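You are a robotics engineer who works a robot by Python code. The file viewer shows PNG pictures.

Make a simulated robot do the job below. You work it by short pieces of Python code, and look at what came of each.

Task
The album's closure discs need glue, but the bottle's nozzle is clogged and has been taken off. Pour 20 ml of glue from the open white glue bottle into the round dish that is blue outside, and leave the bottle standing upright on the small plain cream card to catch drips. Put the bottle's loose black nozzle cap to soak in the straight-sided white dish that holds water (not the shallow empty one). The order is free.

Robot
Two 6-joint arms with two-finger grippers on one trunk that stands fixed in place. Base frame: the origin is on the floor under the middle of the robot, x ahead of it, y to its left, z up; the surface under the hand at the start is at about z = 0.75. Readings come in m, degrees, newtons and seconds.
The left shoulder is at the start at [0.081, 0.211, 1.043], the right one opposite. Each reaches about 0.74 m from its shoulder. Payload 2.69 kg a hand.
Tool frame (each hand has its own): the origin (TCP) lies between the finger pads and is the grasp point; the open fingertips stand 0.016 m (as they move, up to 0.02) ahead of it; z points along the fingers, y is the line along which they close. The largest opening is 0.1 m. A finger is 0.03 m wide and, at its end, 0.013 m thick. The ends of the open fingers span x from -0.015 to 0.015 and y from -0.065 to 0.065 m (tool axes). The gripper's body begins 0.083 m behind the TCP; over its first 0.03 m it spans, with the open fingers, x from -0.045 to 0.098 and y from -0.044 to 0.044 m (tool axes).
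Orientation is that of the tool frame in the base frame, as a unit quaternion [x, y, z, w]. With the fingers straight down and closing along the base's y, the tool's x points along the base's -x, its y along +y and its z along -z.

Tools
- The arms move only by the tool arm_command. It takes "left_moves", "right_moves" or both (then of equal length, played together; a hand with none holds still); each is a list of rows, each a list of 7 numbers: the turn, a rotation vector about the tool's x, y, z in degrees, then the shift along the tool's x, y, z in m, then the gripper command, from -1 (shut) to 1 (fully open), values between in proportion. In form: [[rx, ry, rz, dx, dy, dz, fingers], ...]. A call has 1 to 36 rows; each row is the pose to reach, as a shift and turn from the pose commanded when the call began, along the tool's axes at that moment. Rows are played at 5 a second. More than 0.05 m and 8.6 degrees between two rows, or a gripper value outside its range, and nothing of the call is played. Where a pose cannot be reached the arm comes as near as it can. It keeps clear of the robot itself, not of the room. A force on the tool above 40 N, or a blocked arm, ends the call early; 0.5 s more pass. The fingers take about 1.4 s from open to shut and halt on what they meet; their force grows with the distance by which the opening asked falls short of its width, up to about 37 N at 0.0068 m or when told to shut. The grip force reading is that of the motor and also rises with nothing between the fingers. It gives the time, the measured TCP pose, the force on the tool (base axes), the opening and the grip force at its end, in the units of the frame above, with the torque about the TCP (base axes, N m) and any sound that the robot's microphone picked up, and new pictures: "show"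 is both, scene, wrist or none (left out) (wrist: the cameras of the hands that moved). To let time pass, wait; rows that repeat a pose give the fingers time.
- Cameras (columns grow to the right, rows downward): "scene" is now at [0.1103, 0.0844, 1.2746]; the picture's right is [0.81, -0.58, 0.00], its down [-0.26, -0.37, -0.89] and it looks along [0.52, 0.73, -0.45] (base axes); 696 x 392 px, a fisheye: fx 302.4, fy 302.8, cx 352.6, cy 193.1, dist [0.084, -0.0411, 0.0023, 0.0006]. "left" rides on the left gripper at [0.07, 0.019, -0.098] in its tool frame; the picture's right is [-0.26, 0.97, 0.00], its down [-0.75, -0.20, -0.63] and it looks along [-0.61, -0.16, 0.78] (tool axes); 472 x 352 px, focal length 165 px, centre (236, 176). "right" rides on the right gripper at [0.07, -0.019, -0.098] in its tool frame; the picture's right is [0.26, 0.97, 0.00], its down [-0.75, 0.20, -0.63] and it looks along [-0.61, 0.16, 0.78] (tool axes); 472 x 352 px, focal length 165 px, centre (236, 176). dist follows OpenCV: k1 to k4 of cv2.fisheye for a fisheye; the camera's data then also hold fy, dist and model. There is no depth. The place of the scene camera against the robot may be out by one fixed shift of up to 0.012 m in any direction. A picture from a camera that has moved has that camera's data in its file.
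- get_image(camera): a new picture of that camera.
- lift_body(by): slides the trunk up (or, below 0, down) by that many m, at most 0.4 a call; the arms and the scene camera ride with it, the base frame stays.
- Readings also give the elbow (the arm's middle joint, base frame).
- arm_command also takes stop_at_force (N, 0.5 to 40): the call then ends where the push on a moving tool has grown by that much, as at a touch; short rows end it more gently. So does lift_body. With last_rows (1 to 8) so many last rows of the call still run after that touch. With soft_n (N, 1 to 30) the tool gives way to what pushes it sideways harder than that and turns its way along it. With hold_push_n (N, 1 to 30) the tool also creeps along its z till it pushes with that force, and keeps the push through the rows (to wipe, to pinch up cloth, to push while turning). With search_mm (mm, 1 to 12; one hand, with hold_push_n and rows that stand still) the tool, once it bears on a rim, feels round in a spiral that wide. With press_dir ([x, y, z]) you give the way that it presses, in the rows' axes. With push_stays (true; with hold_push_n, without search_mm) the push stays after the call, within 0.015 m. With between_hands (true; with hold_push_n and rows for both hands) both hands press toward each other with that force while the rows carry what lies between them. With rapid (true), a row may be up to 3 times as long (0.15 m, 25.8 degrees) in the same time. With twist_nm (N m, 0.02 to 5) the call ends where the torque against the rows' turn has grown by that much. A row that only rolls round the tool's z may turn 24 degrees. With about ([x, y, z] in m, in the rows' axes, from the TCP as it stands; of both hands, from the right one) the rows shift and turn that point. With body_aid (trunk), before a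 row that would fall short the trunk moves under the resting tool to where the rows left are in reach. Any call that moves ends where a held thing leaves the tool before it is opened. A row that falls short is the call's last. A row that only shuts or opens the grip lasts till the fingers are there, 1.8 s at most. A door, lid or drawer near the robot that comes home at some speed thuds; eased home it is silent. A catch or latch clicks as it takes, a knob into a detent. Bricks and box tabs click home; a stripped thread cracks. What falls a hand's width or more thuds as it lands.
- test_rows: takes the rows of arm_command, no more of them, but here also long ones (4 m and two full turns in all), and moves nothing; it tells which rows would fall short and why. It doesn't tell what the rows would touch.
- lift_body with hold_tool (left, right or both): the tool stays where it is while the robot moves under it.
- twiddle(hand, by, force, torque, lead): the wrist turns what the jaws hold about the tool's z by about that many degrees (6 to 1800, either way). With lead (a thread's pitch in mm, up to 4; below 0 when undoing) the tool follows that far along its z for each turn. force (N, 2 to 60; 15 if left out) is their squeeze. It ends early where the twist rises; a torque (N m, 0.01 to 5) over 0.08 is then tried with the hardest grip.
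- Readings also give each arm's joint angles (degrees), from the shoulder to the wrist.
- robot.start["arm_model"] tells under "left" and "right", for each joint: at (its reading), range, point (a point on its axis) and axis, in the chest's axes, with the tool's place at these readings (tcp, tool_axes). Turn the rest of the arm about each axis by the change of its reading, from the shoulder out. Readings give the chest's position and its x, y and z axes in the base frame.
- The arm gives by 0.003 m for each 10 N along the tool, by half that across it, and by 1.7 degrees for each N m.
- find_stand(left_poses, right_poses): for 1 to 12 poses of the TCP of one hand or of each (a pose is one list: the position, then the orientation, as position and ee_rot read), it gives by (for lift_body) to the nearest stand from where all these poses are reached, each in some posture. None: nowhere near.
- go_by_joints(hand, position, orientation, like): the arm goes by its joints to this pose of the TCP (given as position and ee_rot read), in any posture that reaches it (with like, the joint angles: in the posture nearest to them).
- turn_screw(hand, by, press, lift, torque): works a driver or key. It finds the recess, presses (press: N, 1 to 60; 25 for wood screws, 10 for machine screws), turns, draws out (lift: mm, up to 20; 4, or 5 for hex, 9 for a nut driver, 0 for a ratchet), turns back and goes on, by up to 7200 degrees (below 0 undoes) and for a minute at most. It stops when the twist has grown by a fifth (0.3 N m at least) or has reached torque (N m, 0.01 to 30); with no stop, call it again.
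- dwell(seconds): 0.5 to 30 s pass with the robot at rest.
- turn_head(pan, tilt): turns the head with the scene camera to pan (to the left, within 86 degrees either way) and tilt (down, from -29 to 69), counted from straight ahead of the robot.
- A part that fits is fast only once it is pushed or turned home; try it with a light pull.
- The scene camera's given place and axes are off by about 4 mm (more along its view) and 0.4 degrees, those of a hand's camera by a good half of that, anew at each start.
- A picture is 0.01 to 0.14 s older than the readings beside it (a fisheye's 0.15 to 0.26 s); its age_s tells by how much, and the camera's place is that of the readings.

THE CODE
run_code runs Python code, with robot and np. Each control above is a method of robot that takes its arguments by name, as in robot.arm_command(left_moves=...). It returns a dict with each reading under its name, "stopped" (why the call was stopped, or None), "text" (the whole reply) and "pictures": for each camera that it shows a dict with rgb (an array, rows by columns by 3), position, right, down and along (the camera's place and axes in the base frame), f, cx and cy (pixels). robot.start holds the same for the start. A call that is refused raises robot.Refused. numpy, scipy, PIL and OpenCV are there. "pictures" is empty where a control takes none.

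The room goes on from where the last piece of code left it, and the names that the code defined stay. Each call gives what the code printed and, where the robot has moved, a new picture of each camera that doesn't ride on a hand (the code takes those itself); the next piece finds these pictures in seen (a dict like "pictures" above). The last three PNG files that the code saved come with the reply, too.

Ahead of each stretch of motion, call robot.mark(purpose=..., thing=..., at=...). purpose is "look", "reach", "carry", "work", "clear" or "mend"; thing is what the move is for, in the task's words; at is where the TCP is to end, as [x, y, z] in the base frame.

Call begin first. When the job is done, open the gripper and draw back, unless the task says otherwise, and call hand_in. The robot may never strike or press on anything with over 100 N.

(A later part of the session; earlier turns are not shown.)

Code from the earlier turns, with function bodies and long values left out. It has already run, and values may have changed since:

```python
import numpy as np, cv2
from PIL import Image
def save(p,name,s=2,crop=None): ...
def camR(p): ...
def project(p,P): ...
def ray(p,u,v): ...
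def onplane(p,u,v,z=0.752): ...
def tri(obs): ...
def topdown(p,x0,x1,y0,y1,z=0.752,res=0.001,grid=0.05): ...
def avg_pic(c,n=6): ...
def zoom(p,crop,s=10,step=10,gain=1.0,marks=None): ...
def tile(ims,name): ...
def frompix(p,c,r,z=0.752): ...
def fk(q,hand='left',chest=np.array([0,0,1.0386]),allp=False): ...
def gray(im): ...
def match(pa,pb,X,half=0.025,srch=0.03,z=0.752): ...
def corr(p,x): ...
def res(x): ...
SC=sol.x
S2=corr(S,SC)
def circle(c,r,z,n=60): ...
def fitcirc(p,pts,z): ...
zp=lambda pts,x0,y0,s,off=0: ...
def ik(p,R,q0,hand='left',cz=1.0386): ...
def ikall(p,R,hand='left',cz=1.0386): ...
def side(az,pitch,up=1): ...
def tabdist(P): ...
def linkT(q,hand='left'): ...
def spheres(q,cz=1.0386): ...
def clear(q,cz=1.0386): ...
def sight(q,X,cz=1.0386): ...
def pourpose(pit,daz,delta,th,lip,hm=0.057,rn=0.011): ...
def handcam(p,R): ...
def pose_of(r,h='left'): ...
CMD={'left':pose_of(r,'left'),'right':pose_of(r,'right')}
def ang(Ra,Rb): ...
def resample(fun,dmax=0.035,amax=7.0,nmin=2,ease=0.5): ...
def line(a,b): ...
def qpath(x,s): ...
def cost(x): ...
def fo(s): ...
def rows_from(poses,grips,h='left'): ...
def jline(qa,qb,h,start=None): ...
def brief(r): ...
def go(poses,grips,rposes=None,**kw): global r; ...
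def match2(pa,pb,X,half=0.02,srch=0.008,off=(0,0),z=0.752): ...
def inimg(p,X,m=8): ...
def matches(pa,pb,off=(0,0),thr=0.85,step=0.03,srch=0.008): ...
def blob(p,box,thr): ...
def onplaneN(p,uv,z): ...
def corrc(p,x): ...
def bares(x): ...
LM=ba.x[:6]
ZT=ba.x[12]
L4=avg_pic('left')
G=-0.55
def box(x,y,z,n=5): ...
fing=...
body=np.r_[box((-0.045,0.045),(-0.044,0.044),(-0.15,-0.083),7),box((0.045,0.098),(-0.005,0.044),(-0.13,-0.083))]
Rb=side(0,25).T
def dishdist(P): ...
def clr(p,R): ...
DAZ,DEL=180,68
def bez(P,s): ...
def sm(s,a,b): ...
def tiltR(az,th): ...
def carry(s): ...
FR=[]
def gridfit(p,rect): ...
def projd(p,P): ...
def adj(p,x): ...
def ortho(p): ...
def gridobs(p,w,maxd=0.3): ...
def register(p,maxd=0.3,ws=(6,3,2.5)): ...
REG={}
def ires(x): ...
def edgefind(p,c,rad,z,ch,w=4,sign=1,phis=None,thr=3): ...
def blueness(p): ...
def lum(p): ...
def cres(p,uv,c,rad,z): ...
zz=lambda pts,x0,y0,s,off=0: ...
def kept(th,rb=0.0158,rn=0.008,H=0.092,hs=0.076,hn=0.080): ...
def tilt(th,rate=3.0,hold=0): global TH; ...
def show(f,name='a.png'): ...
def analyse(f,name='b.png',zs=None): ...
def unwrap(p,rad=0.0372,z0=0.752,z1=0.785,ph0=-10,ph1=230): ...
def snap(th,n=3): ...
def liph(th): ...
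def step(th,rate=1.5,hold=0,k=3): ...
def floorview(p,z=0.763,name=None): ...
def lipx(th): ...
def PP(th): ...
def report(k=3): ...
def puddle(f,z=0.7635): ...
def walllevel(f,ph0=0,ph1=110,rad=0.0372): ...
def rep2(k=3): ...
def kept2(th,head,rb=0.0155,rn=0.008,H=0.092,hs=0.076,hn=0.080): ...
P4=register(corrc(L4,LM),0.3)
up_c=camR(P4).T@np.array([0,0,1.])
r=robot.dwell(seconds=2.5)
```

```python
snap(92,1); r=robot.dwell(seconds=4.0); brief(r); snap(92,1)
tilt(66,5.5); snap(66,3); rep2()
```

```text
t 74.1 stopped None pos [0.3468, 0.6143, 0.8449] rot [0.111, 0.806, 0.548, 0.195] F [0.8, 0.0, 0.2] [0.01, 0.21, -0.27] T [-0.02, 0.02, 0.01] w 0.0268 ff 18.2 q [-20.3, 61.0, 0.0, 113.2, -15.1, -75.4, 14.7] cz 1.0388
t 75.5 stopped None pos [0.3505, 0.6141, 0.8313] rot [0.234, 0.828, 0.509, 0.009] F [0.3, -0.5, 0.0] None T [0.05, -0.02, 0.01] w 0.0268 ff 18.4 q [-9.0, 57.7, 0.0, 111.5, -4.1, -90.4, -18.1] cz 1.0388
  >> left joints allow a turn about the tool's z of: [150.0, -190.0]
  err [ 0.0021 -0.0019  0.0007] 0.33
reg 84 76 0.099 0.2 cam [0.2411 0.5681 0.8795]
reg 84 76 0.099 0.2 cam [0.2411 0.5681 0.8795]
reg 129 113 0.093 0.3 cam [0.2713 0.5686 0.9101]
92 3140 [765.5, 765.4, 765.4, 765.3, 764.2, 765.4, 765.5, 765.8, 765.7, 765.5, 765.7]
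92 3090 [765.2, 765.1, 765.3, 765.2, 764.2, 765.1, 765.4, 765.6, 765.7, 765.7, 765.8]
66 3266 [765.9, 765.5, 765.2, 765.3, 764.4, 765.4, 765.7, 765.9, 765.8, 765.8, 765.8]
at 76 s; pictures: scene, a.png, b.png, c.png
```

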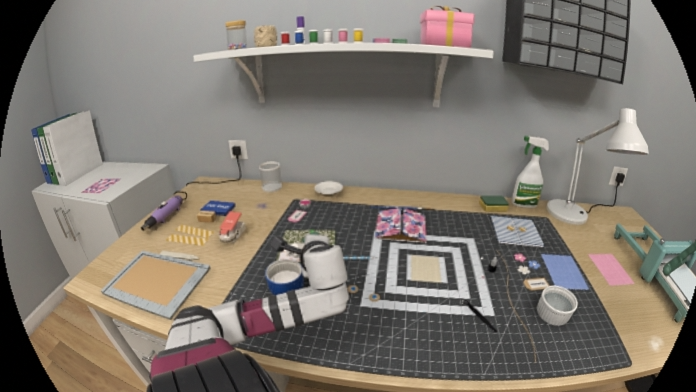

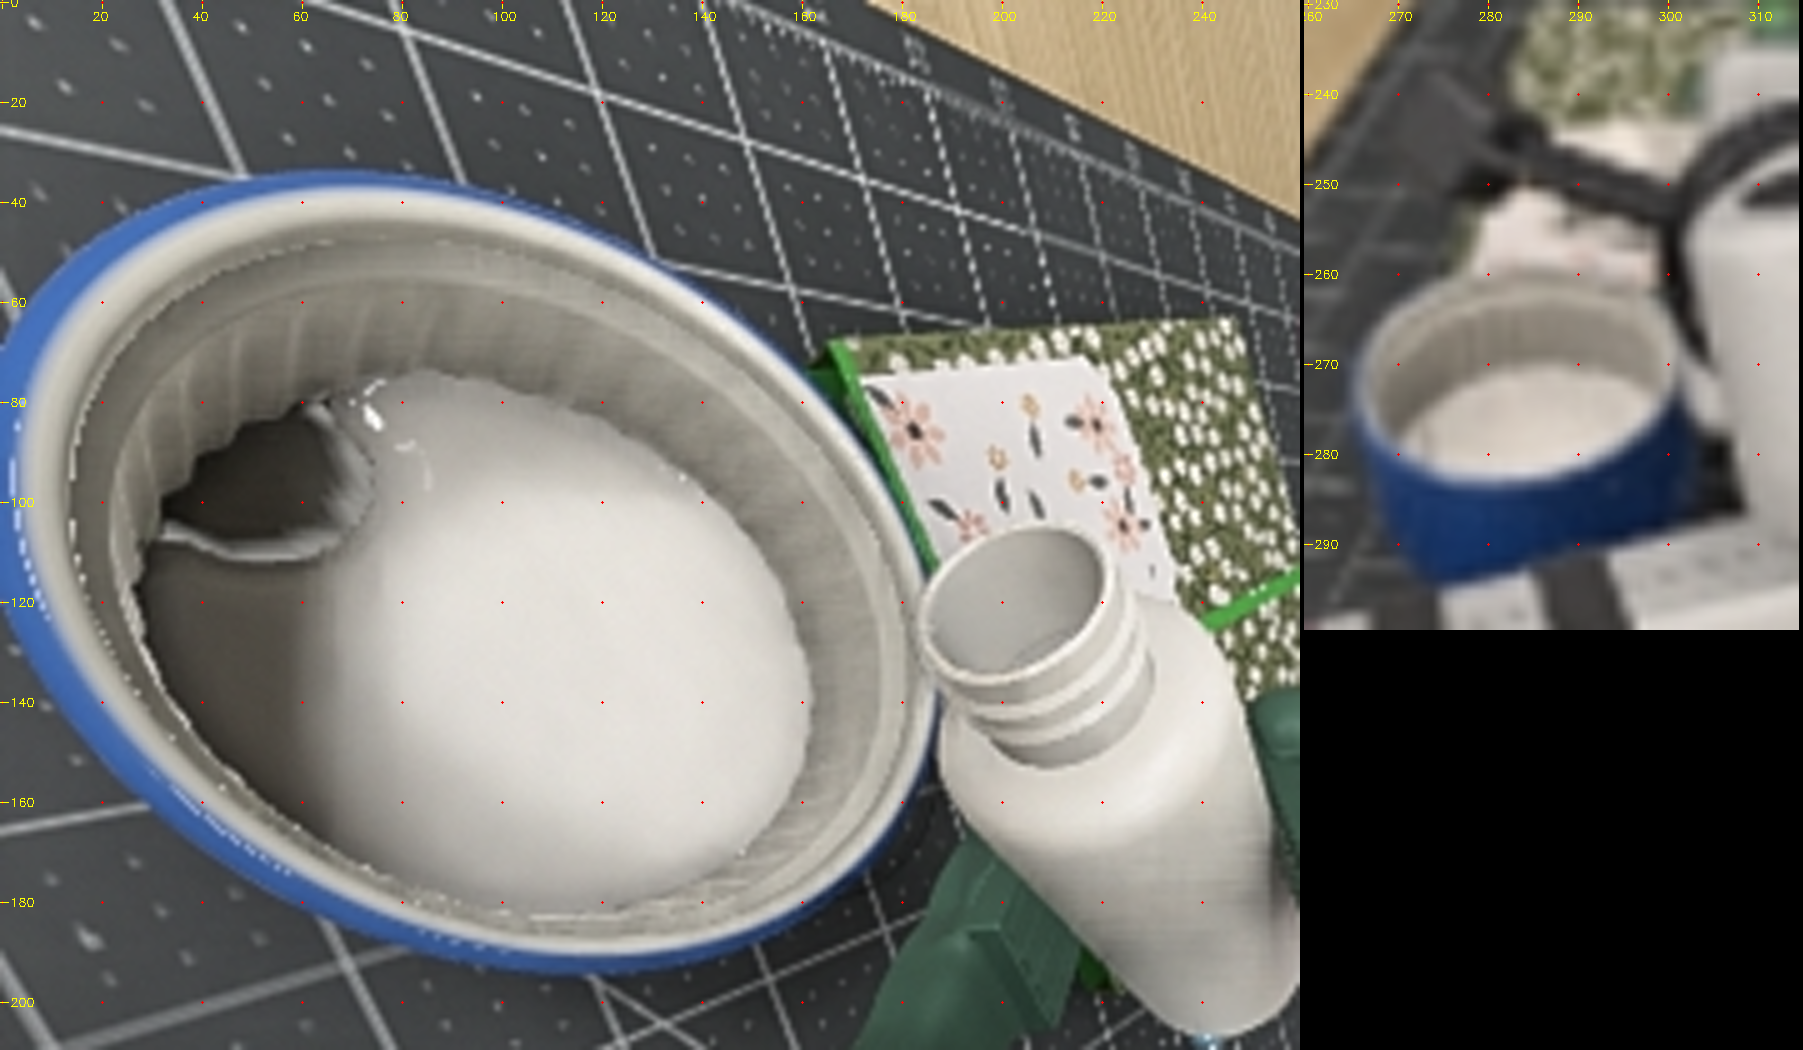

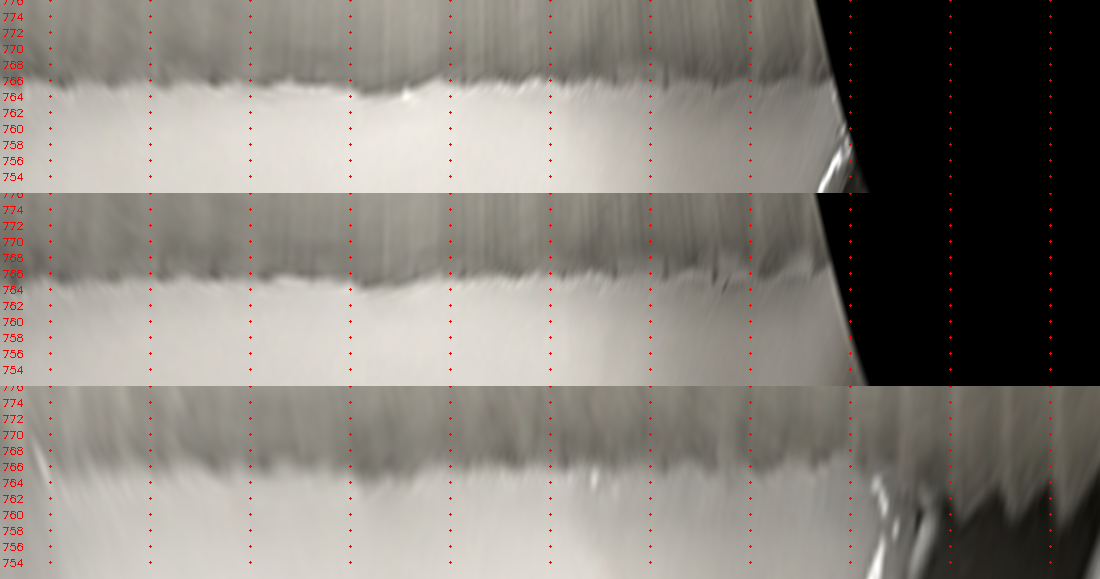

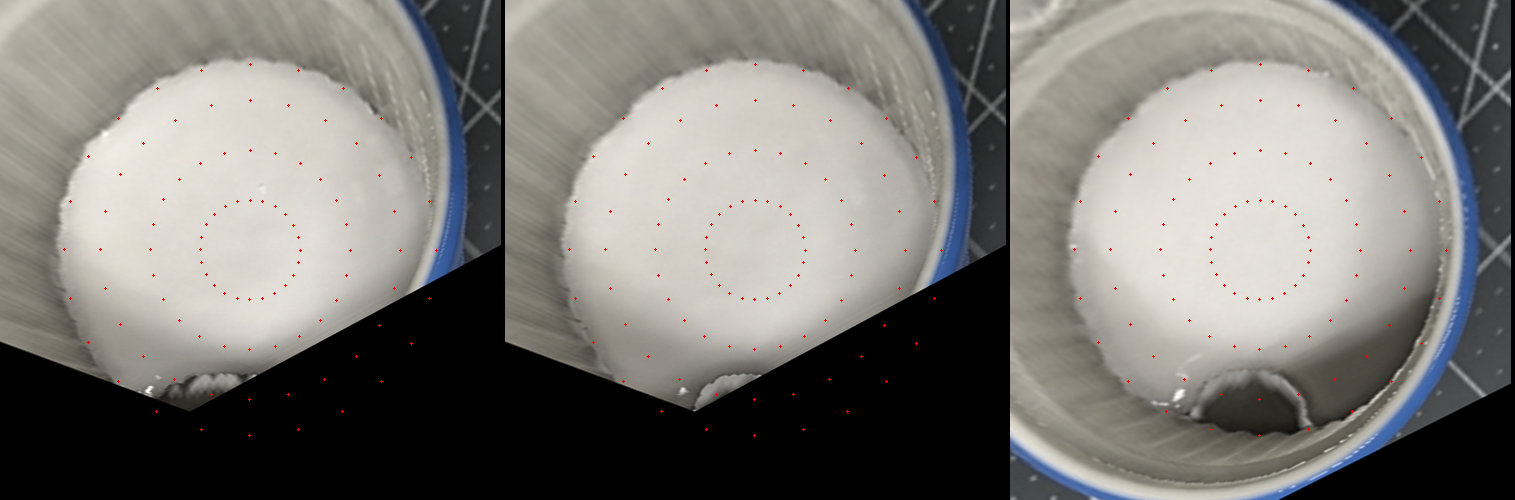

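```python
for i,g in enumerate(FR): print(i,g['th'],g['t'],'P' in g,end=' | ')
sel=[i for i,g in enumerate(FR) if g['th']==79.5][-1:]+[i for i,g in enumerate(FR) if g['th']==82.5][-1:]+[i for i,g in enumerate(FR) if g['th']==86][-1:]+[i for i,g in enumerate(FR) if g['th']==89][-1:]+[i for i,g in enumerate(FR) if g['th']==92][2::2]+[i for i,g in enumerate(FR) if g['th']==92][-2:-1]
print(sel)
# bottle axis from the standing grasp picture
bb=zz([(1175,745),(1205,790),(1240,815),(1285,825),(1330,812),(1365,783),(1388,735),(1390,700)],170,70,6,844)
b=fitcirc(P4,bb,ZT+0.001); print('base',b)
mo4=zz([(924,335),(938,275),(985,228),(1050,201),(1105,200),(1148,228),(1166,275),(1148,330),(1095,375),(1025,401),(968,397),(935,370)],170,70,6,844)
for z in (0.843,0.845,0.847): print(z,fitcirc(P4,mo4,z))
def enh(im):
    g=im.astype(float); return np.clip((g-120)*2.2,0,255).astype(np.uint8)
ims=[]
for i in sel:
    q=dict(FR[i]['L']); q['rgb']=enh(q['rgb']); im=zoom(q,(180,100,226,140),9,5); cv2.putText(im,str(FR[i]['th']),(40,50),0,0.7,(0,255,0),2); ims.append(im)
Image.fromarray(np.concatenate([np.concatenate(ims[:4],1),np.concatenate(ims[4:8],1)],0)).save('a.png')
f=snap(66,1); analyse(f); tile([zoom(f['L'],(0,20,200,200),6,20)],'b.png')
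```

```text
0 45 16.6 True | 1 62 18.3 True | 2 69 22.5 True | 3 73.5 26.5 True | 4 73.5 26.5 True | 5 76.5 30.5 True | 6 76.5 30.5 False | 7 79.5 34.2 True | 8 79.5 34.2 True | 9 82.5 38.0 True | 10 82.5 38.0 True | 11 86 41.9 True | 12 86 41.9 True | 13 86 41.9 True | 14 89 48.7 True | 15 89 48.7 True | 16 89 48.7 True | 17 92 55.7 True | 18 92 55.7 True | 19 92 55.7 True | 20 92 55.7 True | 21 92 67.1 True | 22 92 67.1 True | 23 92 74.1 True | 24 66 75.5 True | [8, 10, 13, 16, 19, 21, 23, 22]
base (array([0.4524, 0.5738, 0.0173]), np.float64(0.0006))
0.843 (array([0.4532, 0.5752, 0.0102]), np.float64(0.0003))
0.845 (array([0.452 , 0.5731, 0.0098]), np.float64(0.0003))
0.847 (array([0.4509, 0.5711, 0.0094]), np.float64(0.0003))
reg 131 113 0.096 0.3 cam [0.2709 0.5686 0.91  ]
at 79 s; pictures: a.png, b.png
```

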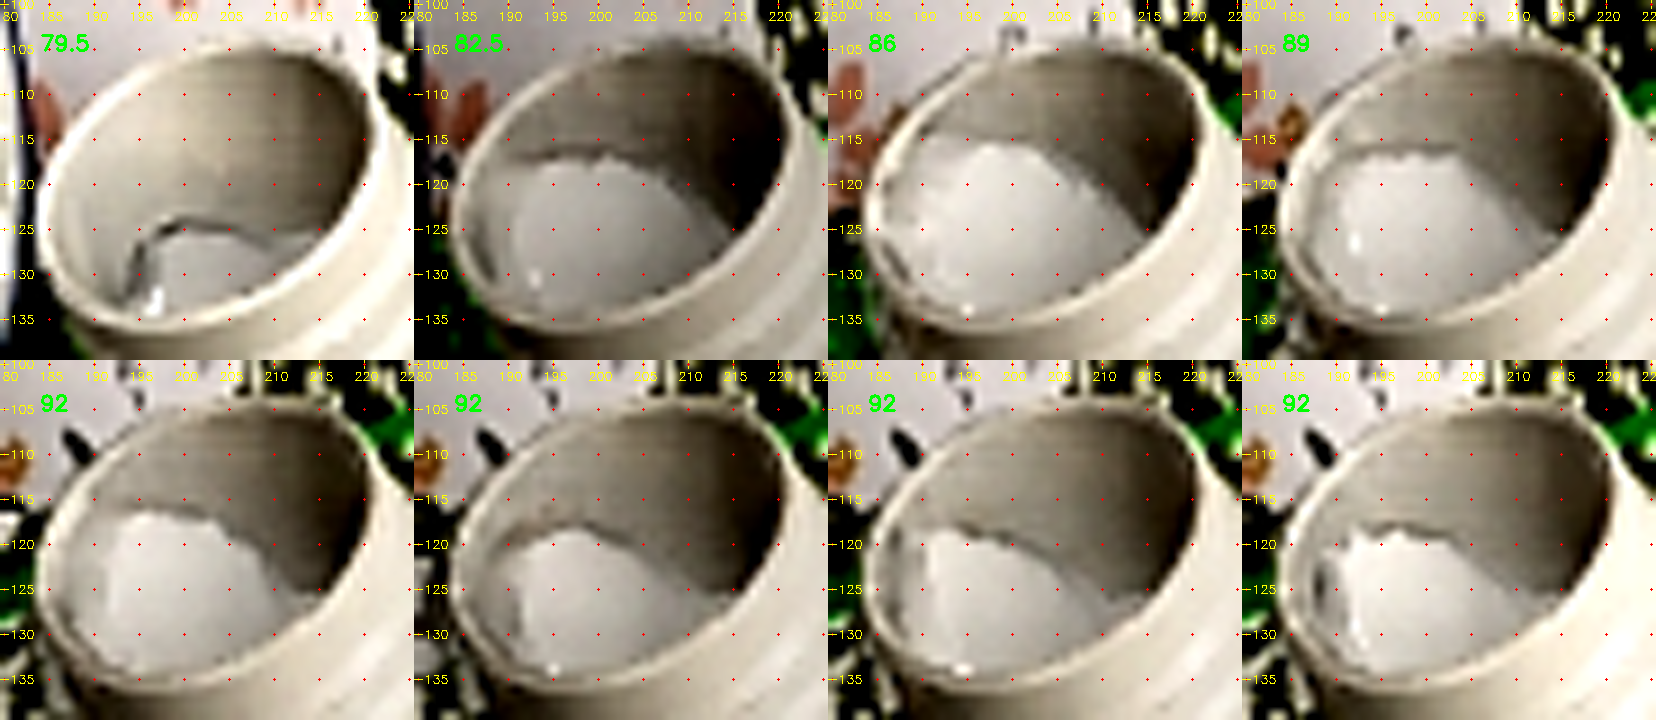

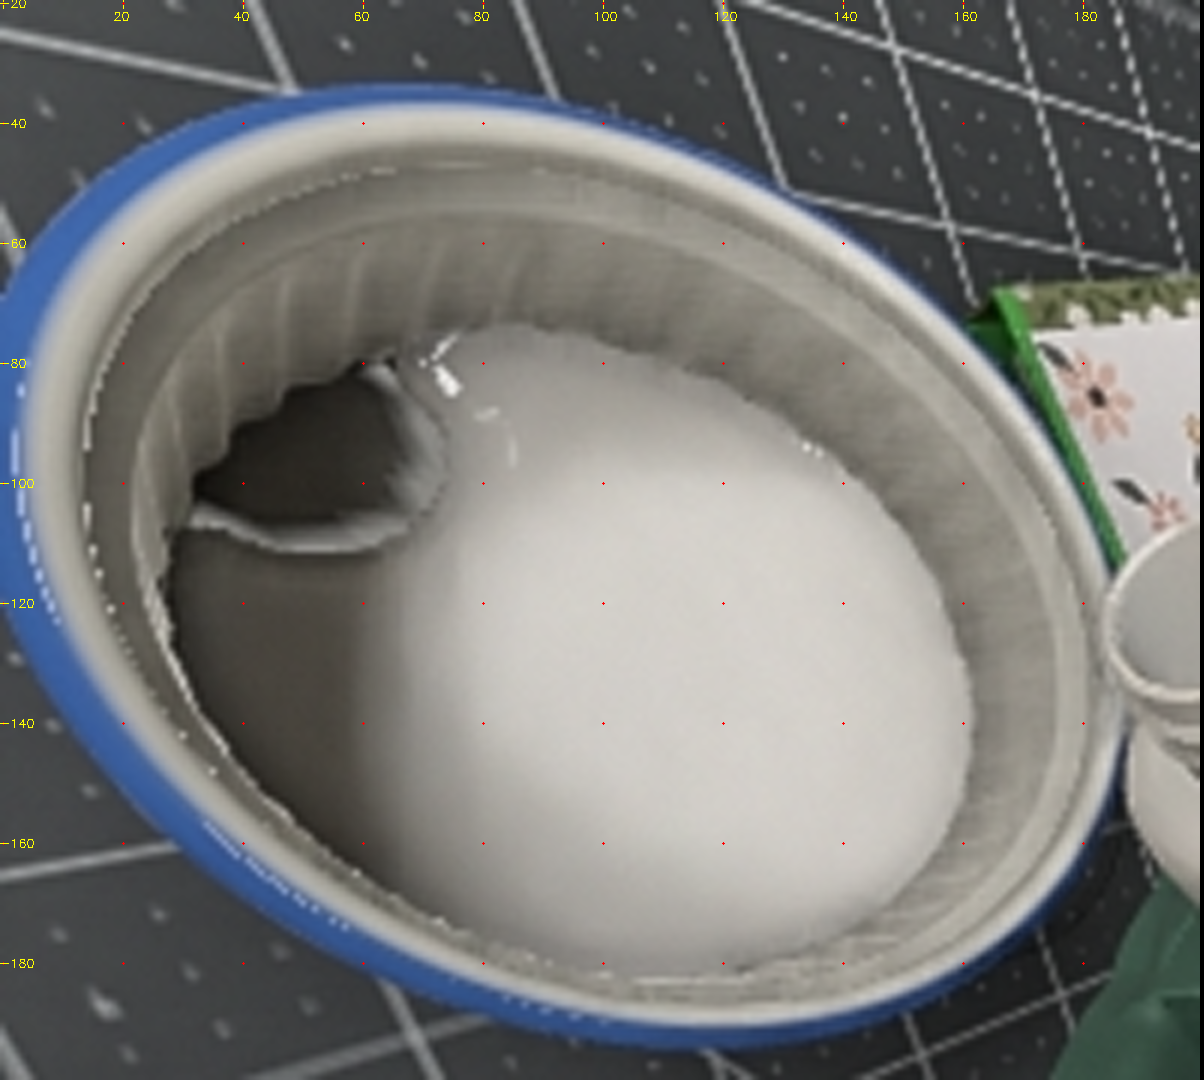

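```python
mouth_c=camR(P4).T@(np.array([0.4521,0.5733,0.8448])-P4['position'])
def necklevel(g,pts,rn=0.0083):
    p=g['P']; C=camR(p); a=C@up_c; m=p['position']+C@mouth_c; out=[]
    th=np.arccos(a[2]); lipz=m[2]-rn*np.sin(th)
    for u,v in pts:
        d=ray(p,u,v-0.5); o=p['position']-m; dp=d-a*(d@a); op=o-a*(o@a)
        A,Bq,Cq=dp@dp,2*dp@op,op@op-rn**2; t=(-Bq+np.sqrt(Bq*Bq-4*A*Cq))/(2*A); X=p['position']+t*d
        out.append((round(float(-(X-m)@a*1000),1),round(float((X[2]-lipz)*1000),1)))
    return np.degrees(th),out
lines={8:[(201,125),(205,125.5),(209,127.3)],10:[(196,117),(202,117.5),(207,119),(211,122.5),(213.5,125)],13:[(196,115.3),(202,116.5),(207,119),(211,122.3),(214,125)],16:[(196,117),(202,117.3),(207,120),(211,123.5),(213,125.3)],19:[(196,116.5),(202,117.5),(207,120),(210,124)],21:[(196,118.5),(202,120),(207,122.7),(210,125)],23:[(196,119),(202,121),(207,123.7),(209.5,126)],22:[(196,118.5),(202,119.5),(207,122.7),(210,125)]}
for i,pts in lines.items():
    th,o=necklevel(FR[i],pts); h=np.mean([b for a,b in o if a>9])/1000
    print(i,round(th,1),o,'V',[round(kept2(th,h,rb,0.0083,0.092,0.075,0.079),1) for rb in (0.015,0.016)])
```

```text
8 79.5 [(9.4, -0.4), (11.2, 0.3), (13.6, 0.9)] V [31.6, 35.6]
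10 82.2 [(3.6, 0.8), (5.9, 2.1), (8.0, 3.3), (10.9, 3.9), (13.1, 4.2)] V [34.9, 39.1]
13 85.8 [(2.9, 1.3), (5.3, 2.7), (8.0, 3.9), (10.8, 4.7), (13.1, 5.3)] V [29.6, 33.4]
16 88.6 [(3.6, 1.2), (5.8, 2.8), (8.6, 4.1), (11.6, 4.9), (13.2, 5.4)] V [23.8, 27.2]
19 91.8 [(3.4, 1.5), (5.9, 3.1), (8.6, 4.5), (11.8, 5.0)] V [16.7, 19.6]
21 91.8 [(4.3, 1.2), (7.2, 2.7), (10.2, 4.0), (12.4, 4.8)] V [15.2, 18.1]
23 91.8 [(4.5, 1.2), (7.7, 2.5), (10.8, 3.8), (12.9, 4.4)] V [14.5, 17.3]
22 91.8 [(4.3, 1.2), (6.9, 2.8), (10.2, 4.0), (12.4, 4.8)] V [15.3, 18.1]
at 79 s; pictures: none, as the robot has not moved
```

```python
card=np.mean([onplane(REG['L1'],u/3-0.33,v/3-0.33,ZT+0.001) for u,v in [(945,250),(1096,197),(1228,327),(1040,387)]],0); print('card',card.round(4))
Sx=corr(FR[-1]['S'],SC); q=np.array(r['left_joint angles']); Ps,rs_=spheres(q)
im=cv2.resize(Sx['rgb'],None,fx=3,fy=3,interpolation=cv2.INTER_CUBIC).copy()
for c,rad in zip(Ps,rs_):
    d=c-Sx['position']; d/=np.linalg.norm(d); a=np.cross(d,[0,0,1]); a/=np.linalg.norm(a); b=np.cross(d,a); t=np.linspace(0,6.28,30)
    cv2.polylines(im,[((project(Sx,c+rad*(np.outer(np.cos(t),a)+np.outer(np.sin(t),b)))+0.5)*3).astype(np.int32)],True,(0,255,0),1)
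Image.fromarray(im[600:,300:1300]).save('a.png')
AZC=10; Cg=np.array([card[0],card[1]-0.0015,0.7905]); Rcard=side(AZC,25)
pa,Ra=CMD['left']; pend=Cg+[0,0,0.006]
def carry2(s):
    th=66*(1-np.sin(np.pi/2*min(s/0.55,1)))
    return bez([pa,pa+[-0.015,0,0.02],pa+[0.02,-0.01,0.05],pend+[-0.1,0.06,0.06],pend+[0,0,0.05],pend],s),tiltR(DAZ-DEL+(AZC-DAZ+DEL)*sm(s,0.1,0.9),th)
P=resample(carry2,0.024,7); print(len(P))
for p,R in P:
    q,e=ik(p,R,q); print(p.round(3),q.round(0),round(float(e),3),clear(q),clr(p,R),round(np.degrees(np.arccos(min(1,(R@Rb[:,2])[2])))))
print(robot.test_rows(left_moves=rows_from(P,G))['text'])
```

```text
card [0.5994 0.4657 0.7522]
24
[0.347 0.616 0.833] [ -8.  58.   0. 111.  -3. -93. -22.] 0.0 (0.079, 6) ([0.012, 0.06, 0.028], 0.796) 63
[0.346 0.616 0.836] [ -5.  57.   0. 110.  -1. -98. -29.] 0.0 (0.08, 6) ([0.015, 0.069, 0.03], 0.8) 56
[0.346 0.615 0.84 ] [  -1.   56.    0.  108.   -2. -102.  -38.] 0.0 (0.078, 6) ([0.019, 0.077, 0.032], 0.802) 49
[0.348 0.613 0.844] [   3.   54.    0.  106.   -3. -106.  -47.] 0.0 (0.075, 6) ([0.021, 0.084, 0.034], 0.805) 42
[0.352 0.611 0.848] [   7.   52.    0.  104.   -5. -109.  -56.] 0.0 (0.07, 5) ([0.025, 0.091, 0.036], 0.807) 35
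[0.357 0.607 0.851] [   9.   51.    0.  102.   -8. -110.  -65.] 0.0 (0.066, 5) ([0.03, 0.096, 0.039], 0.81) 29
[0.364 0.603 0.854] [  11.   49.    0.  101.  -11. -110.  -73.] 0.0 (0.062, 5) ([0.036, 0.101, 0.043], 0.812) 23
[0.373 0.599 0.856] [  12.   47.    0.  101.  -13. -109.  -81.] 0.0 (0.057, 5) ([0.043, 0.105, 0.049], 0.815) 18
[0.382 0.593 0.858] [  12.   46.    0.  101.  -15. -107.  -88.] 0.0 (0.052, 5) ([0.051, 0.107, 0.057], 0.817) 14
[0.393 0.587 0.859] [  12.   44.    0.  102.  -17. -104.  -95.] 0.0 (0.048, 5) ([0.061, 0.11, 0.066], 0.819) 10
[0.405 0.58  0.86 ] [  12.   43.    0.  103.  -18. -101. -101.] 0.0 (0.043, 5) ([0.071, 0.112, 0.076], 0.82) 7
[0.417 0.573 0.86 ] [  11.   43.    0.  104.  -18.  -97. -106.] 0.0 (0.04, 5) ([0.084, 0.114, 0.088], 0.821) 4
[0.431 0.565 0.86 ] [  10.   42.    0.  106.  -18.  -92. -110.] 0.0 (0.037, 5) ([0.098, 0.115, 0.102], 0.821) 2
[0.445 0.557 0.859] [   9.   42.    0.  107.  -16.  -87. -114.] 0.0 (0.036, 5) ([0.111, 0.117, 0.116], 0.821) 1
[0.46  0.548 0.858] [   8.   42.    0.  108.  -14.  -82. -117.] 0.0 (0.036, 5) ([0.124, 0.119, 0.132], 0.82) 0
[0.475 0.539 0.856] [   8.   43.    0.  108.  -10.  -76. -120.] 0.0 (0.038, 5) ([0.133, 0.123, 0.149], 0.818) 0
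[0.491 0.529 0.854] [   7.   44.    0.  108.   -6.  -70. -124.] 0.0 (0.04, 5) ([0.14, 0.127, 0.167], 0.816) 0
[0.508 0.519 0.851] [   7.   45.    0.  107.   -1.  -64. -128.] 0.0 (0.043, 5) ([0.148, 0.134, 0.186], 0.813) 0
[0.526 0.508 0.847] [   8.   45.    0.  105.    4.  -58. -133.] 0.0 (0.044, 5) ([0.158, 0.139, 0.206], 0.809) 0
[0.545 0.497 0.841] [  10.   45.    0.  102.   10.  -53. -140.] 0.0 (0.045, 5) ([0.171, 0.142, 0.228], 0.803) 0
[0.565 0.485 0.834] [  12.   44.    0.   98.   16.  -48. -149.] 0.0 (0.045, 5) ([0.186, 0.146, 0.25], 0.796) 0
[0.583 0.474 0.824] [  15.   42.    0.   94.   20.  -46. -156.] 0.0 (0.042, 6) ([0.203, 0.155, 0.272], 0.786) 0
[0.597 0.466 0.808] [  17.   38.    0.   89.   19.  -43. -159.] 0.0 (0.032, 6) ([0.215, 0.165, 0.288], 0.77) 0
[0.599 0.464 0.796] [  18.   36.    0.   87.   18.  -42. -160.] 0.0 (0.026, 6) ([0.216, 0.165, 0.291], 0.758) 0
every row is in reach
at 81 s; pictures: scene, a.png
```

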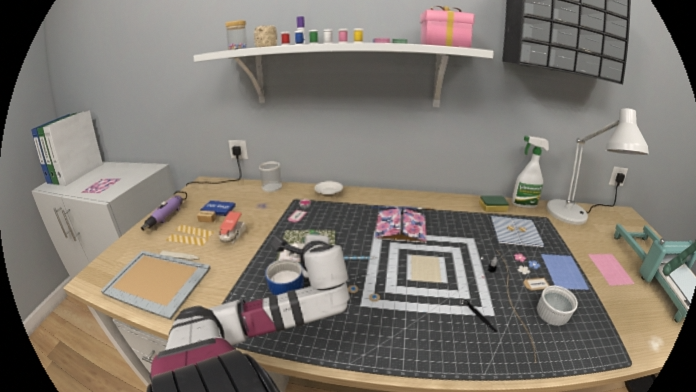

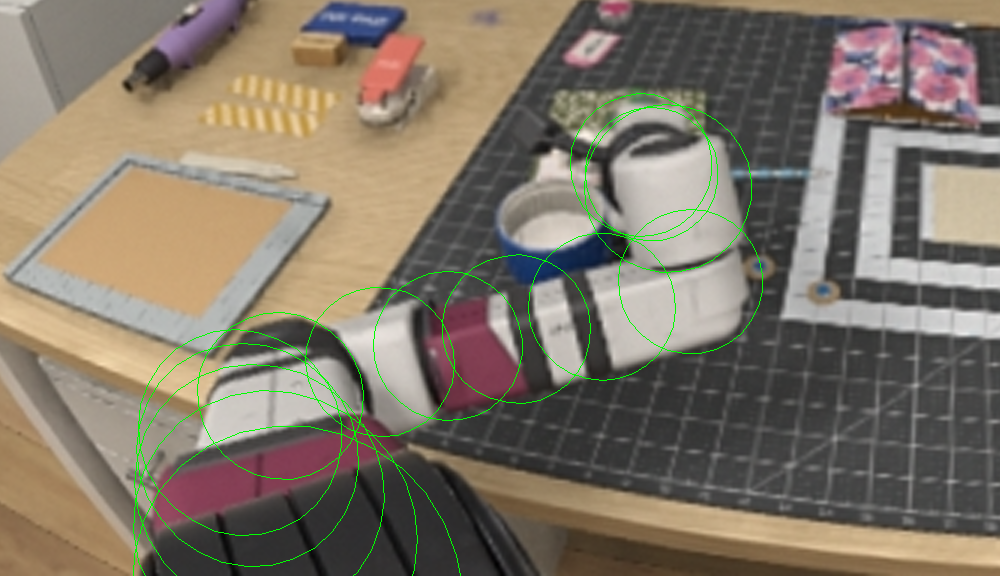

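```python
robot.mark(purpose='carry',thing='glue bottle, upright onto the small plain cream card',at=[float(v) for v in Cg])
go(P,G)
if r['stopped'] is None:
    L5=robot.get_image(camera='left')['pictures']['left']
    go([(pend-[0,0,0.001*i],Rcard) for i in range(1,8)],G,stop_at_force=2.5)
L6=avg_pic('left',2); save(L6,'left.png',3)
tile([zoom(x,(170,80,310,230),4) for x in (L4,L5,L6)],'a.png')
P6=register(corrc(L6,LM),0.3); print(P6['res'],'cam z now',P6['position'][2],'at grasp',P4['position'][2],'tilt',np.degrees(np.arccos((camR(P6)@up_c)[2])))
```

```text
t 86.6 stopped None pos [0.5998, 0.4639, 0.7968] rot [0.839, 0.072, 0.537, -0.047] F [0.2, 0.0, -0.1] None T [-0.02, -0.01, -0.01] w 0.0268 ff 18.3 q [17.4, 36.2, 0.0, 87.7, 17.5, -41.9, -159.7] cz 1.0388
  >> left joints allow a turn about the tool's z of: [10.0, -330.0]
  err [ 0.0004 -0.0003  0.0003] 0.3
t 88.5 stopped None pos [0.6007, 0.463, 0.792] rot [0.839, 0.072, 0.537, -0.047] F [0.1, -1.1, 1.6] None T [-0.01, 0.04, 0.0] w 0.0268 ff 18.7 q [17.5, 35.7, 0.0, 86.5, 17.4, -40.7, -160.3] cz 1.0388
  >> left joints allow a turn about the tool's z of: [10.0, -330.0]
  err [ 0.0013 -0.0012  0.0025] 0.3
(72, 0.078) cam z now 0.8967468499683932 at grasp 0.8958444084788493 tilt 0.2655498557865178
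at 88 s; pictures: scene, left.png, a.png
```

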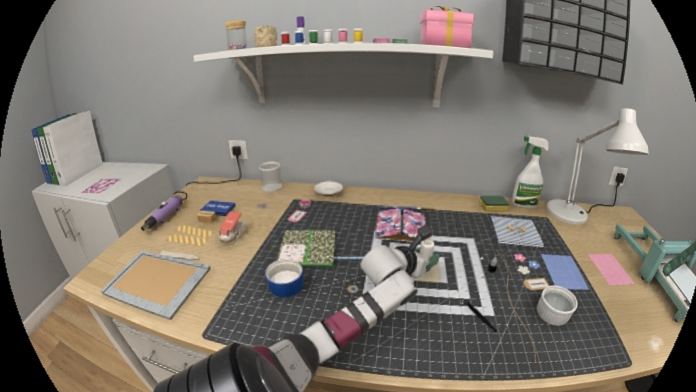

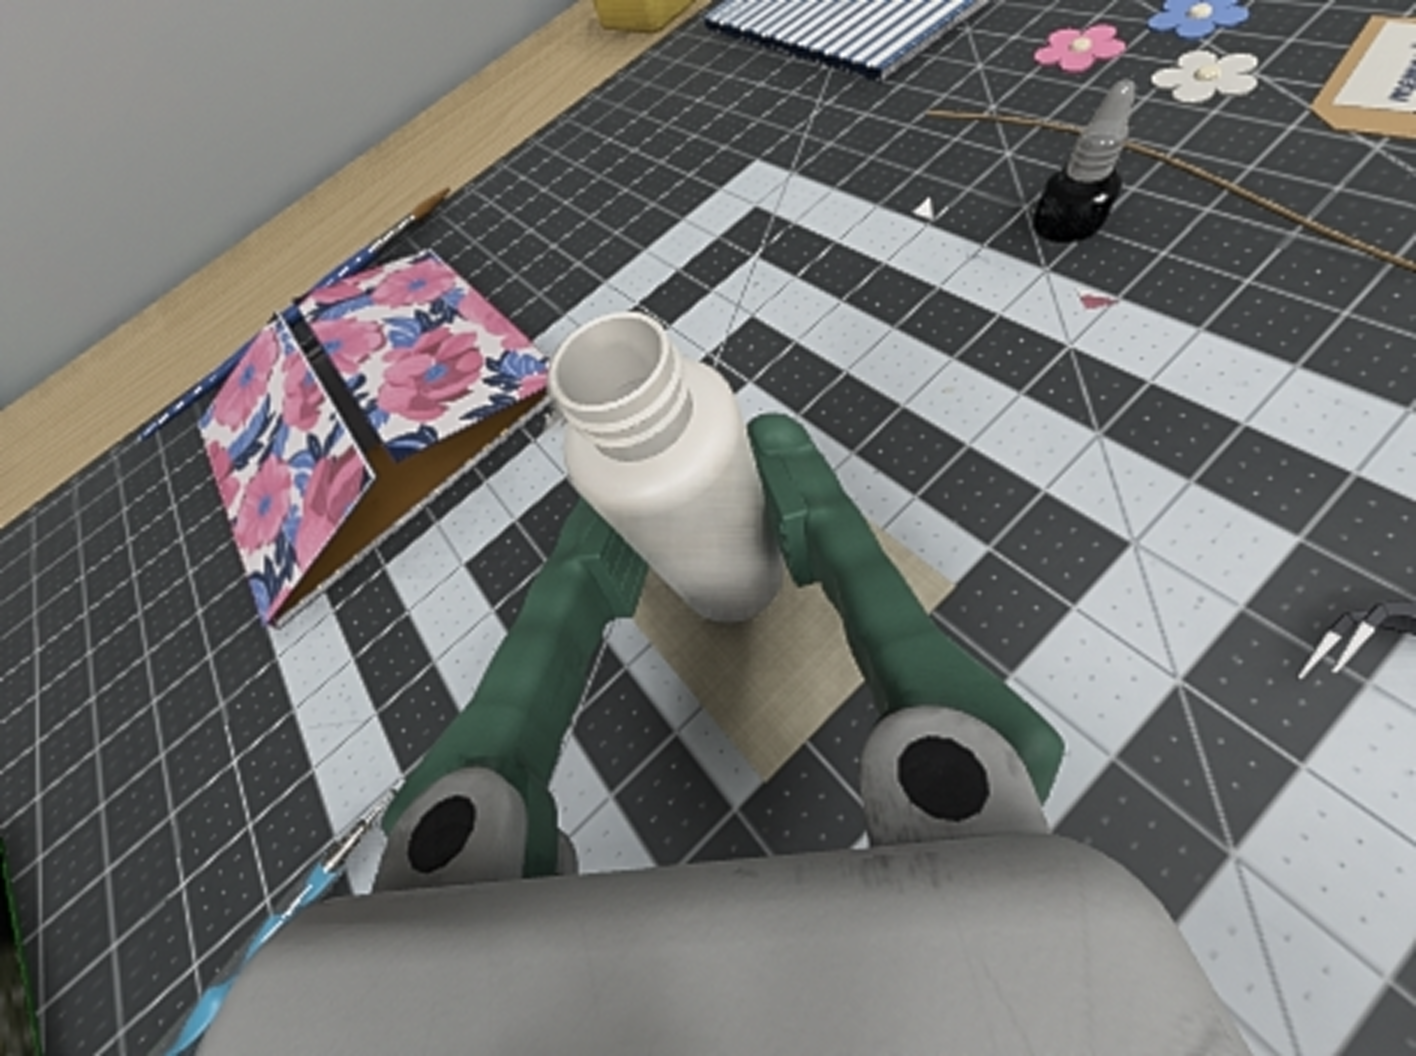

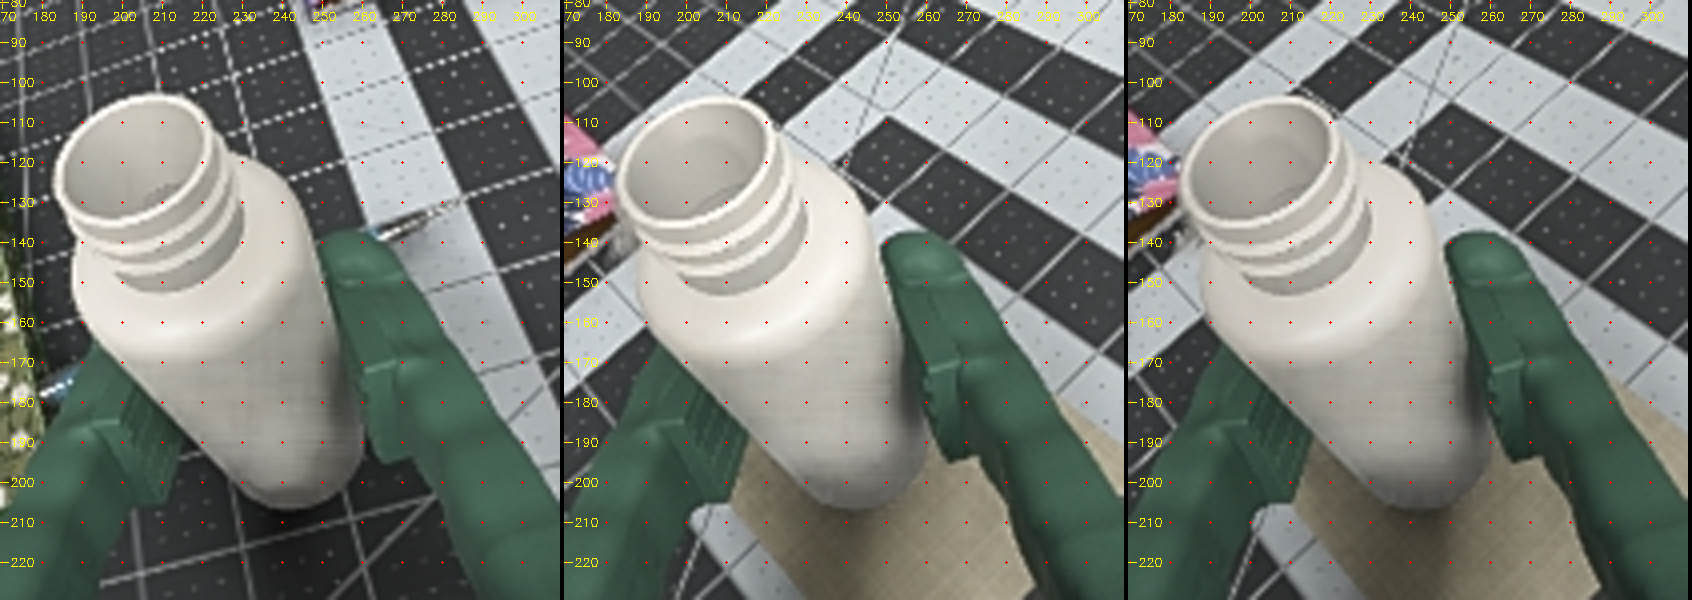

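```python
print('tip',tri([(P6,1124/3-0.33,86/3-0.33),(REG['L0'],290.3,232)]), tri([(P6,1124/3-0.33,86/3-0.33),(S2,495.2,257)]))
bs=[(u/3-0.33,v/3-0.33) for u,v in [(1034,222),(1040,234),(1058,241),(1080,239),(1098,229)]]
b=fitcirc(P6,bs,ZT); print('base',b); cc=b[0][:2]
mk=np.concatenate([project(P6,circle(cc,rr,z,30)) for rr,z in((b[0][2],ZT),(b[0][2],ZT+0.015),(0.007,ZT+0.022),(0.003,ZT+0.045))])
tile([zoom(P6,(335,20,390,88),14,gain=1.8,marks=mk)],'a.png')
for az in (0,8,15):
  for pit in (25,30,35,40):
    q,e=ik(np.array([cc[0],cc[1],0.773]),side(az,pit),[47,14,0,40,-10,-30,-150]); print(az,pit,q.round(0),round(float(e),4),clear(q))
for az in (-6,5,15):
  for pit in (30,40,50,60):
    q,e=ik(np.array([0.712,0.145,0.80]),side(az,pit),[47,14,0,40,-10,-30,-150]); print('dish',az,pit,q.round(0),round(float(e),4),clear(q))
```

```text
tip (array([0.73654316, 0.34729582, 0.79143848]), [array([-0.1,  0.7]), array([0. , 0.1])]) (array([0.74890938, 0.34126414, 0.78434562]), [array([-0.,  1.]), array([ 0.1, -0.3])])
base (array([0.7344, 0.3485, 0.0108]), np.float64(0.0001))
0 25 [  46.   18.    0.   44.   10.  -25. -172.] 0.0139 (0.019, 13)
0 30 [  48.   18.    0.   44.   11.  -32. -172.] 0.016 (0.027, 13)
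0 35 [  51.   18.    0.   42.   11.  -38. -172.] 0.0186 (0.035, 13)
0 40 [  54.   19.    0.   39.   11.  -42. -172.] 0.0217 (0.042, 13)
8 25 [  48.   17.    0.   39.   -1.  -24. -161.] 0.0 (0.019, 13)
8 30 [  50.   17.    0.   39.    4.  -30. -165.] 0.0 (0.027, 13)
8 35 [  54.   18.    0.   36.    8.  -36. -168.] 0.0 (0.035, 13)
8 40 [  59.   19.    0.   29.   11.  -39. -170.] 0.0 (0.042, 13)
15 25 [  49.   15.    0.   33.  -22.  -22. -138.] 0.0 (0.019, 13)
15 30 [  52.   15.    0.   34.  -12.  -29. -147.] 0.0 (0.027, 13)
15 35 [  55.   16.    0.   32.   -6.  -35. -153.] 0.0 (0.035, 13)
15 40 [  60.   17.    0.   24.   -1.  -37. -157.] 0.0 (0.042, 13)
dish -6 30 [  46.   -2.    0.   62.   -7.  -47. -168.] 0.0 (0.054, 13)
dish -6 40 [  52.   -1.    0.   58.   -3.  -58. -169.] 0.0 (0.069, 13)
dish -6 50 [  60.    1.    0.   48.    2.  -65. -169.] 0.0 (0.083, 13)
dish -6 60 [  76.    3.    0.   19.    9.  -62. -171.] 0.0 (0.093, 13)
dish 5 30 [  48.   -6.    0.   55.  -26.  -46. -149.] 0.0 (0.054, 13)
dish 5 40 [  54.   -4.    0.   52.  -17.  -57. -153.] 0.0 (0.069, 13)
dish 5 50 [  62.   -2.    0.   42.   -8.  -64. -155.] 0.0 (0.083, 13)
dish 5 60 [  79.    1.    0.   12.    2.  -59. -156.] 0.0019 (0.093, 13)
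dish 15 30 [  51.   -8.    0.   46.  -41.  -48. -130.] 0.0 (0.054, 13)
dish 15 40 [  58.   -6.    0.   43.  -27.  -57. -137.] 0.0 (0.069, 13)
dish 15 50 [  66.   -3.    0.   33.  -16.  -63. -140.] 0.0 (0.083, 13)
dish 15 60 [  79.   -1.    0.   10.   -5.  -59. -143.] 0.0067 (0.093, 13)
at 88 s; pictures: a.png
```

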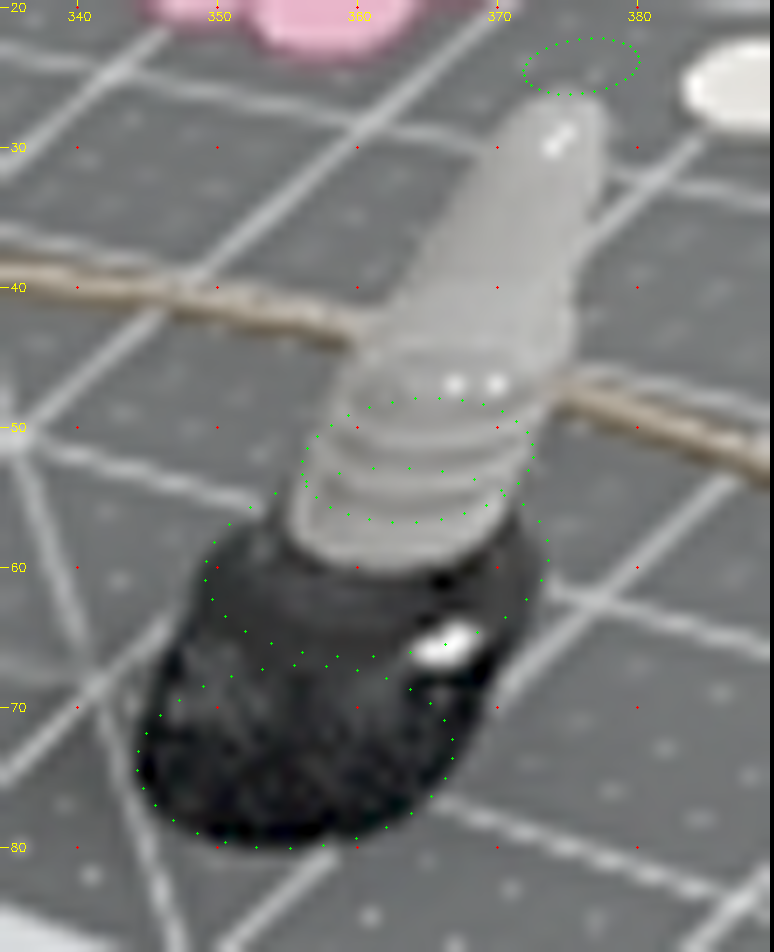

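```python
AZK=13; Rk=side(AZK,35); hk=np.array([np.cos(np.radians(AZK)),np.sin(np.radians(AZK)),0])
Kg=np.array([0.7344,0.3465,0.7765])-0.004*hk; preK=Kg-0.055*Rk[:,2]+[0,0,0.004]
pa,Ra=CMD['left']; sl=line((pa,Ra),(preK,Rk))
def toCap(s): return bez([pa,pa-0.10*Ra[:,2],[0.50,0.385,0.845],[0.60,0.32,0.85],preK],s),sl(sm(s,0.15,0.9))[1]
P=resample(toCap,0.024,6)
gr=list(np.interp(np.arange(len(P)),[0,5,len(P)-1],[0.2,0.2,-0.05]))
def handpts(g):
    w=(g+1)*0.025; f=fing.copy(); f[:,1]+=np.sign(f[:,1])*(w-0.0135)*np.clip((f[:,2]+0.075)/0.075,0,1.25); fi=f.copy(); fi[:,1]-=np.sign(fi[:,1])*0.014; return np.r_[f,fi,body]
q=np.array(r['left_joint angles']); ok=True
for (p,R),g in zip(P,gr):
    q,e=ik(p,R,q); X=handpts(g)@R.T+p; X=X[X[:,2]<0.855]; db=np.linalg.norm(X[:,:2]-Cg[:2],axis=1).min()-0.017
    print(p.round(3),q.round(0),round(float(e),3),clear(q),round(db,3)); ok&=(db>0.008 and e<0.001 and clear(q)[0]>0.01)
t=robot.test_rows(left_moves=rows_from(P,gr))['text']; print(t,ok)
if ok and 'every row' in t:
    robot.mark(purpose='clear',thing='glue bottle on the cream card',at=[float(v) for v in pa])
    go([(pa,Ra)],[0.2])
    robot.mark(purpose='reach',thing='loose black nozzle cap',at=[float(v) for v in Kg])
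    go(P,gr)
    L7=robot.get_image(camera='left')['pictures']['left']; save(L7,'left.png',3)
```

```text
[0.59  0.462 0.794] [  15.   37.    0.   90.   17.  -42. -159.] 0.0 (0.022, 6) 0.016
[0.571 0.456 0.804] [  12.   38.    0.   97.   16.  -45. -155.] 0.0 (0.023, 6) 0.015
[0.553 0.446 0.813] [   8.   39.    0.  104.   15.  -48. -152.] 0.0 (0.024, 6) 0.019
[0.54  0.431 0.823] [   7.   38.    0.  110.   13.  -53. -150.] 0.0 (0.025, 6) 0.027
[0.536 0.412 0.831] [   8.   36.    0.  114.   11.  -61. -151.] 0.0 (0.02, 5) 0.033
[0.542 0.391 0.837] [  12.   31.    0.  115.    9.  -68. -153.] 0.0 (0.014, 5) 0.032
[0.556 0.374 0.839] [  17.   27.    0.  113.    7.  -73. -155.] 0.0 (0.01, 5) 0.032
[0.573 0.36  0.839] [  22.   23.    0.  109.    4.  -75. -157.] 0.0 (0.011, 5) 0.038
[0.593 0.349 0.837] [  26.   20.    0.  104.    2.  -75. -158.] 0.0 (0.015, 5) 0.049
[0.613 0.341 0.834] [  30.   18.    0.   98.    0.  -74. -158.] 0.0 (0.021, 5) 0.061
[0.634 0.336 0.83 ] [  33.   17.    0.   91.   -1.  -71. -158.] 0.0 (0.029, 5) 0.072
[0.655 0.334 0.824] [  36.   16.    0.   83.   -1.  -67. -158.] 0.0 (0.038, 5) 0.081
[0.676 0.334 0.816] [  40.   16.    0.   75.   -2.  -62. -158.] 0.0 (0.049, 5) 0.084
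[0.687 0.335 0.812] [  42.   16.    0.   70.   -2.  -59. -158.] 0.0 (0.054, 6) 0.083
every row is in reach False
at 91 s; pictures: scene
```

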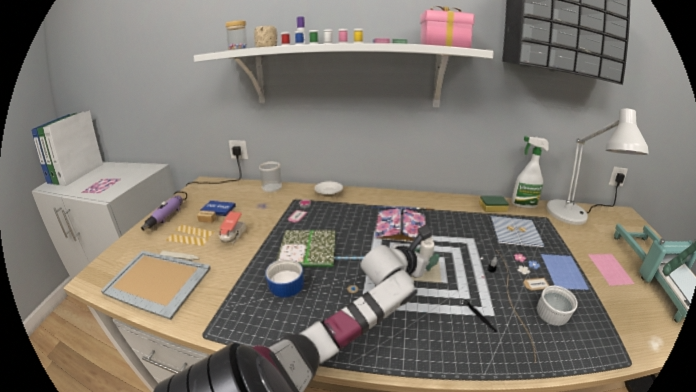

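```python
def toCap(s): return bez([pa,pa-0.09*Ra[:,2]+[0,0,0.01],[0.51,0.395,0.865],[0.615,0.33,0.865],preK],s),side(AZC+(AZK-AZC)*sm(s,0.5,1)-4*np.sin(np.pi*s)**2,25+10*sm(s,0.1,0.6))
P=resample(toCap,0.024,6)
gr=list(np.interp(np.arange(len(P)),[0,5,len(P)-1],[0.2,0.2,-0.05]))
q=np.array(r['left_joint angles']); ok=True
for (p,R),g in zip(P,gr):
    q,e=ik(p,R,q); X=handpts(g)@R.T+p; X=X[X[:,2]<0.86]; db=np.linalg.norm(X[:,:2]-Cg[:2],axis=1).min()-0.017
    print(p.round(3),q.round(0),round(float(e),3),clear(q),round(db,3)); ok&=(db>0.008 and e<0.001 and clear(q)[0]>0.012)
t=robot.test_rows(left_moves=rows_from(P,gr))['text']; print(t,ok)
if ok and 'every row' in t:
    robot.mark(purpose='clear',thing='glue bottle on the cream card',at=[float(v) for v in pa])
    go([(pa,Ra)],[0.2])
    if r['left_grip_width']>0.055:
        robot.mark(purpose='reach',thing='loose black nozzle cap',at=[float(v) for v in Kg])
        go(P,gr)
    for i in range(3): L7=robot.get_image(camera='left')['pictures']['left']
    save(L7,'left.png',3)
```

```text
[0.59  0.462 0.796] [  15.   37.    0.   90.   17.  -42. -159.] 0.0 (0.023, 6) 0.016
[0.571 0.456 0.808] [  12.   39.    0.   97.   17.  -45. -156.] 0.0 (0.026, 6) 0.015
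[0.555 0.445 0.821] [   9.   41.    0.  104.   18.  -50. -153.] 0.0 (0.032, 5) 0.016
[0.545 0.429 0.835] [   9.   42.    0.  111.   20.  -57. -152.] 0.0 (0.036, 5) 0.019
[0.546 0.409 0.845] [  13.   41.    0.  114.   22.  -66. -154.] 0.0 (0.037, 5) 0.019
[0.558 0.39  0.851] [  18.   37.    0.  113.   21.  -74. -156.] 0.0 (0.033, 5) 0.016
[0.575 0.373 0.852] [  22.   32.    0.  110.   17.  -77. -158.] 0.0 (0.028, 5) 0.025
[0.594 0.36  0.85 ] [  27.   27.    0.  105.   12.  -77. -160.] 0.0 (0.026, 5) 0.039
[0.615 0.35  0.846] [  30.   22.    0.   99.    7.  -75. -160.] 0.0 (0.028, 5) 0.053
[0.636 0.342 0.839] [  34.   19.    0.   92.    3.  -72. -160.] 0.0 (0.034, 5) 0.066
[0.657 0.337 0.83 ] [  37.   17.    0.   84.    0.  -68. -159.] 0.0 (0.041, 5) 0.077
[0.677 0.335 0.819] [  40.   16.    0.   75.   -1.  -62. -158.] 0.0 (0.051, 5) 0.082
[0.687 0.335 0.812] [  42.   16.    0.   70.   -2.  -59. -158.] 0.0 (0.054, 6) 0.083
every row is in reach True
t 95.3 stopped None pos [0.6014, 0.4635, 0.7893] rot [0.84, 0.072, 0.536, -0.048] F [0.0, 0.9, -0.3] [0.05, 0.23, 0.9] T [0.01, 0.02, 0.01] w 0.0602 ff 0.1 q [17.5, 35.5, 0.0, 86.3, 17.3, -40.7, -160.4] cz 1.0388
  >> left joints allow a turn about the tool's z of: [10.0, -330.0]
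  err [ 0.002  -0.0007 -0.0002] 0.23
t 98.4 stopped None pos [0.6868, 0.3344, 0.8117] rot [0.882, 0.097, 0.458, -0.052] F [-0.4, 0.4, -0.8] None T [-0.01, 0.0, 0.02] w 0.0481 ff 0.0 q [41.6, 16.1, 0.0, 70.4, -1.5, -59.0, -158.3] cz 1.0388
  >> left joints allow a turn about the tool's z of: [10.0, -330.0]
  err [ 0.0002 -0.0011 -0.0003] 0.41
at 98 s; pictures: scene, left.png
```

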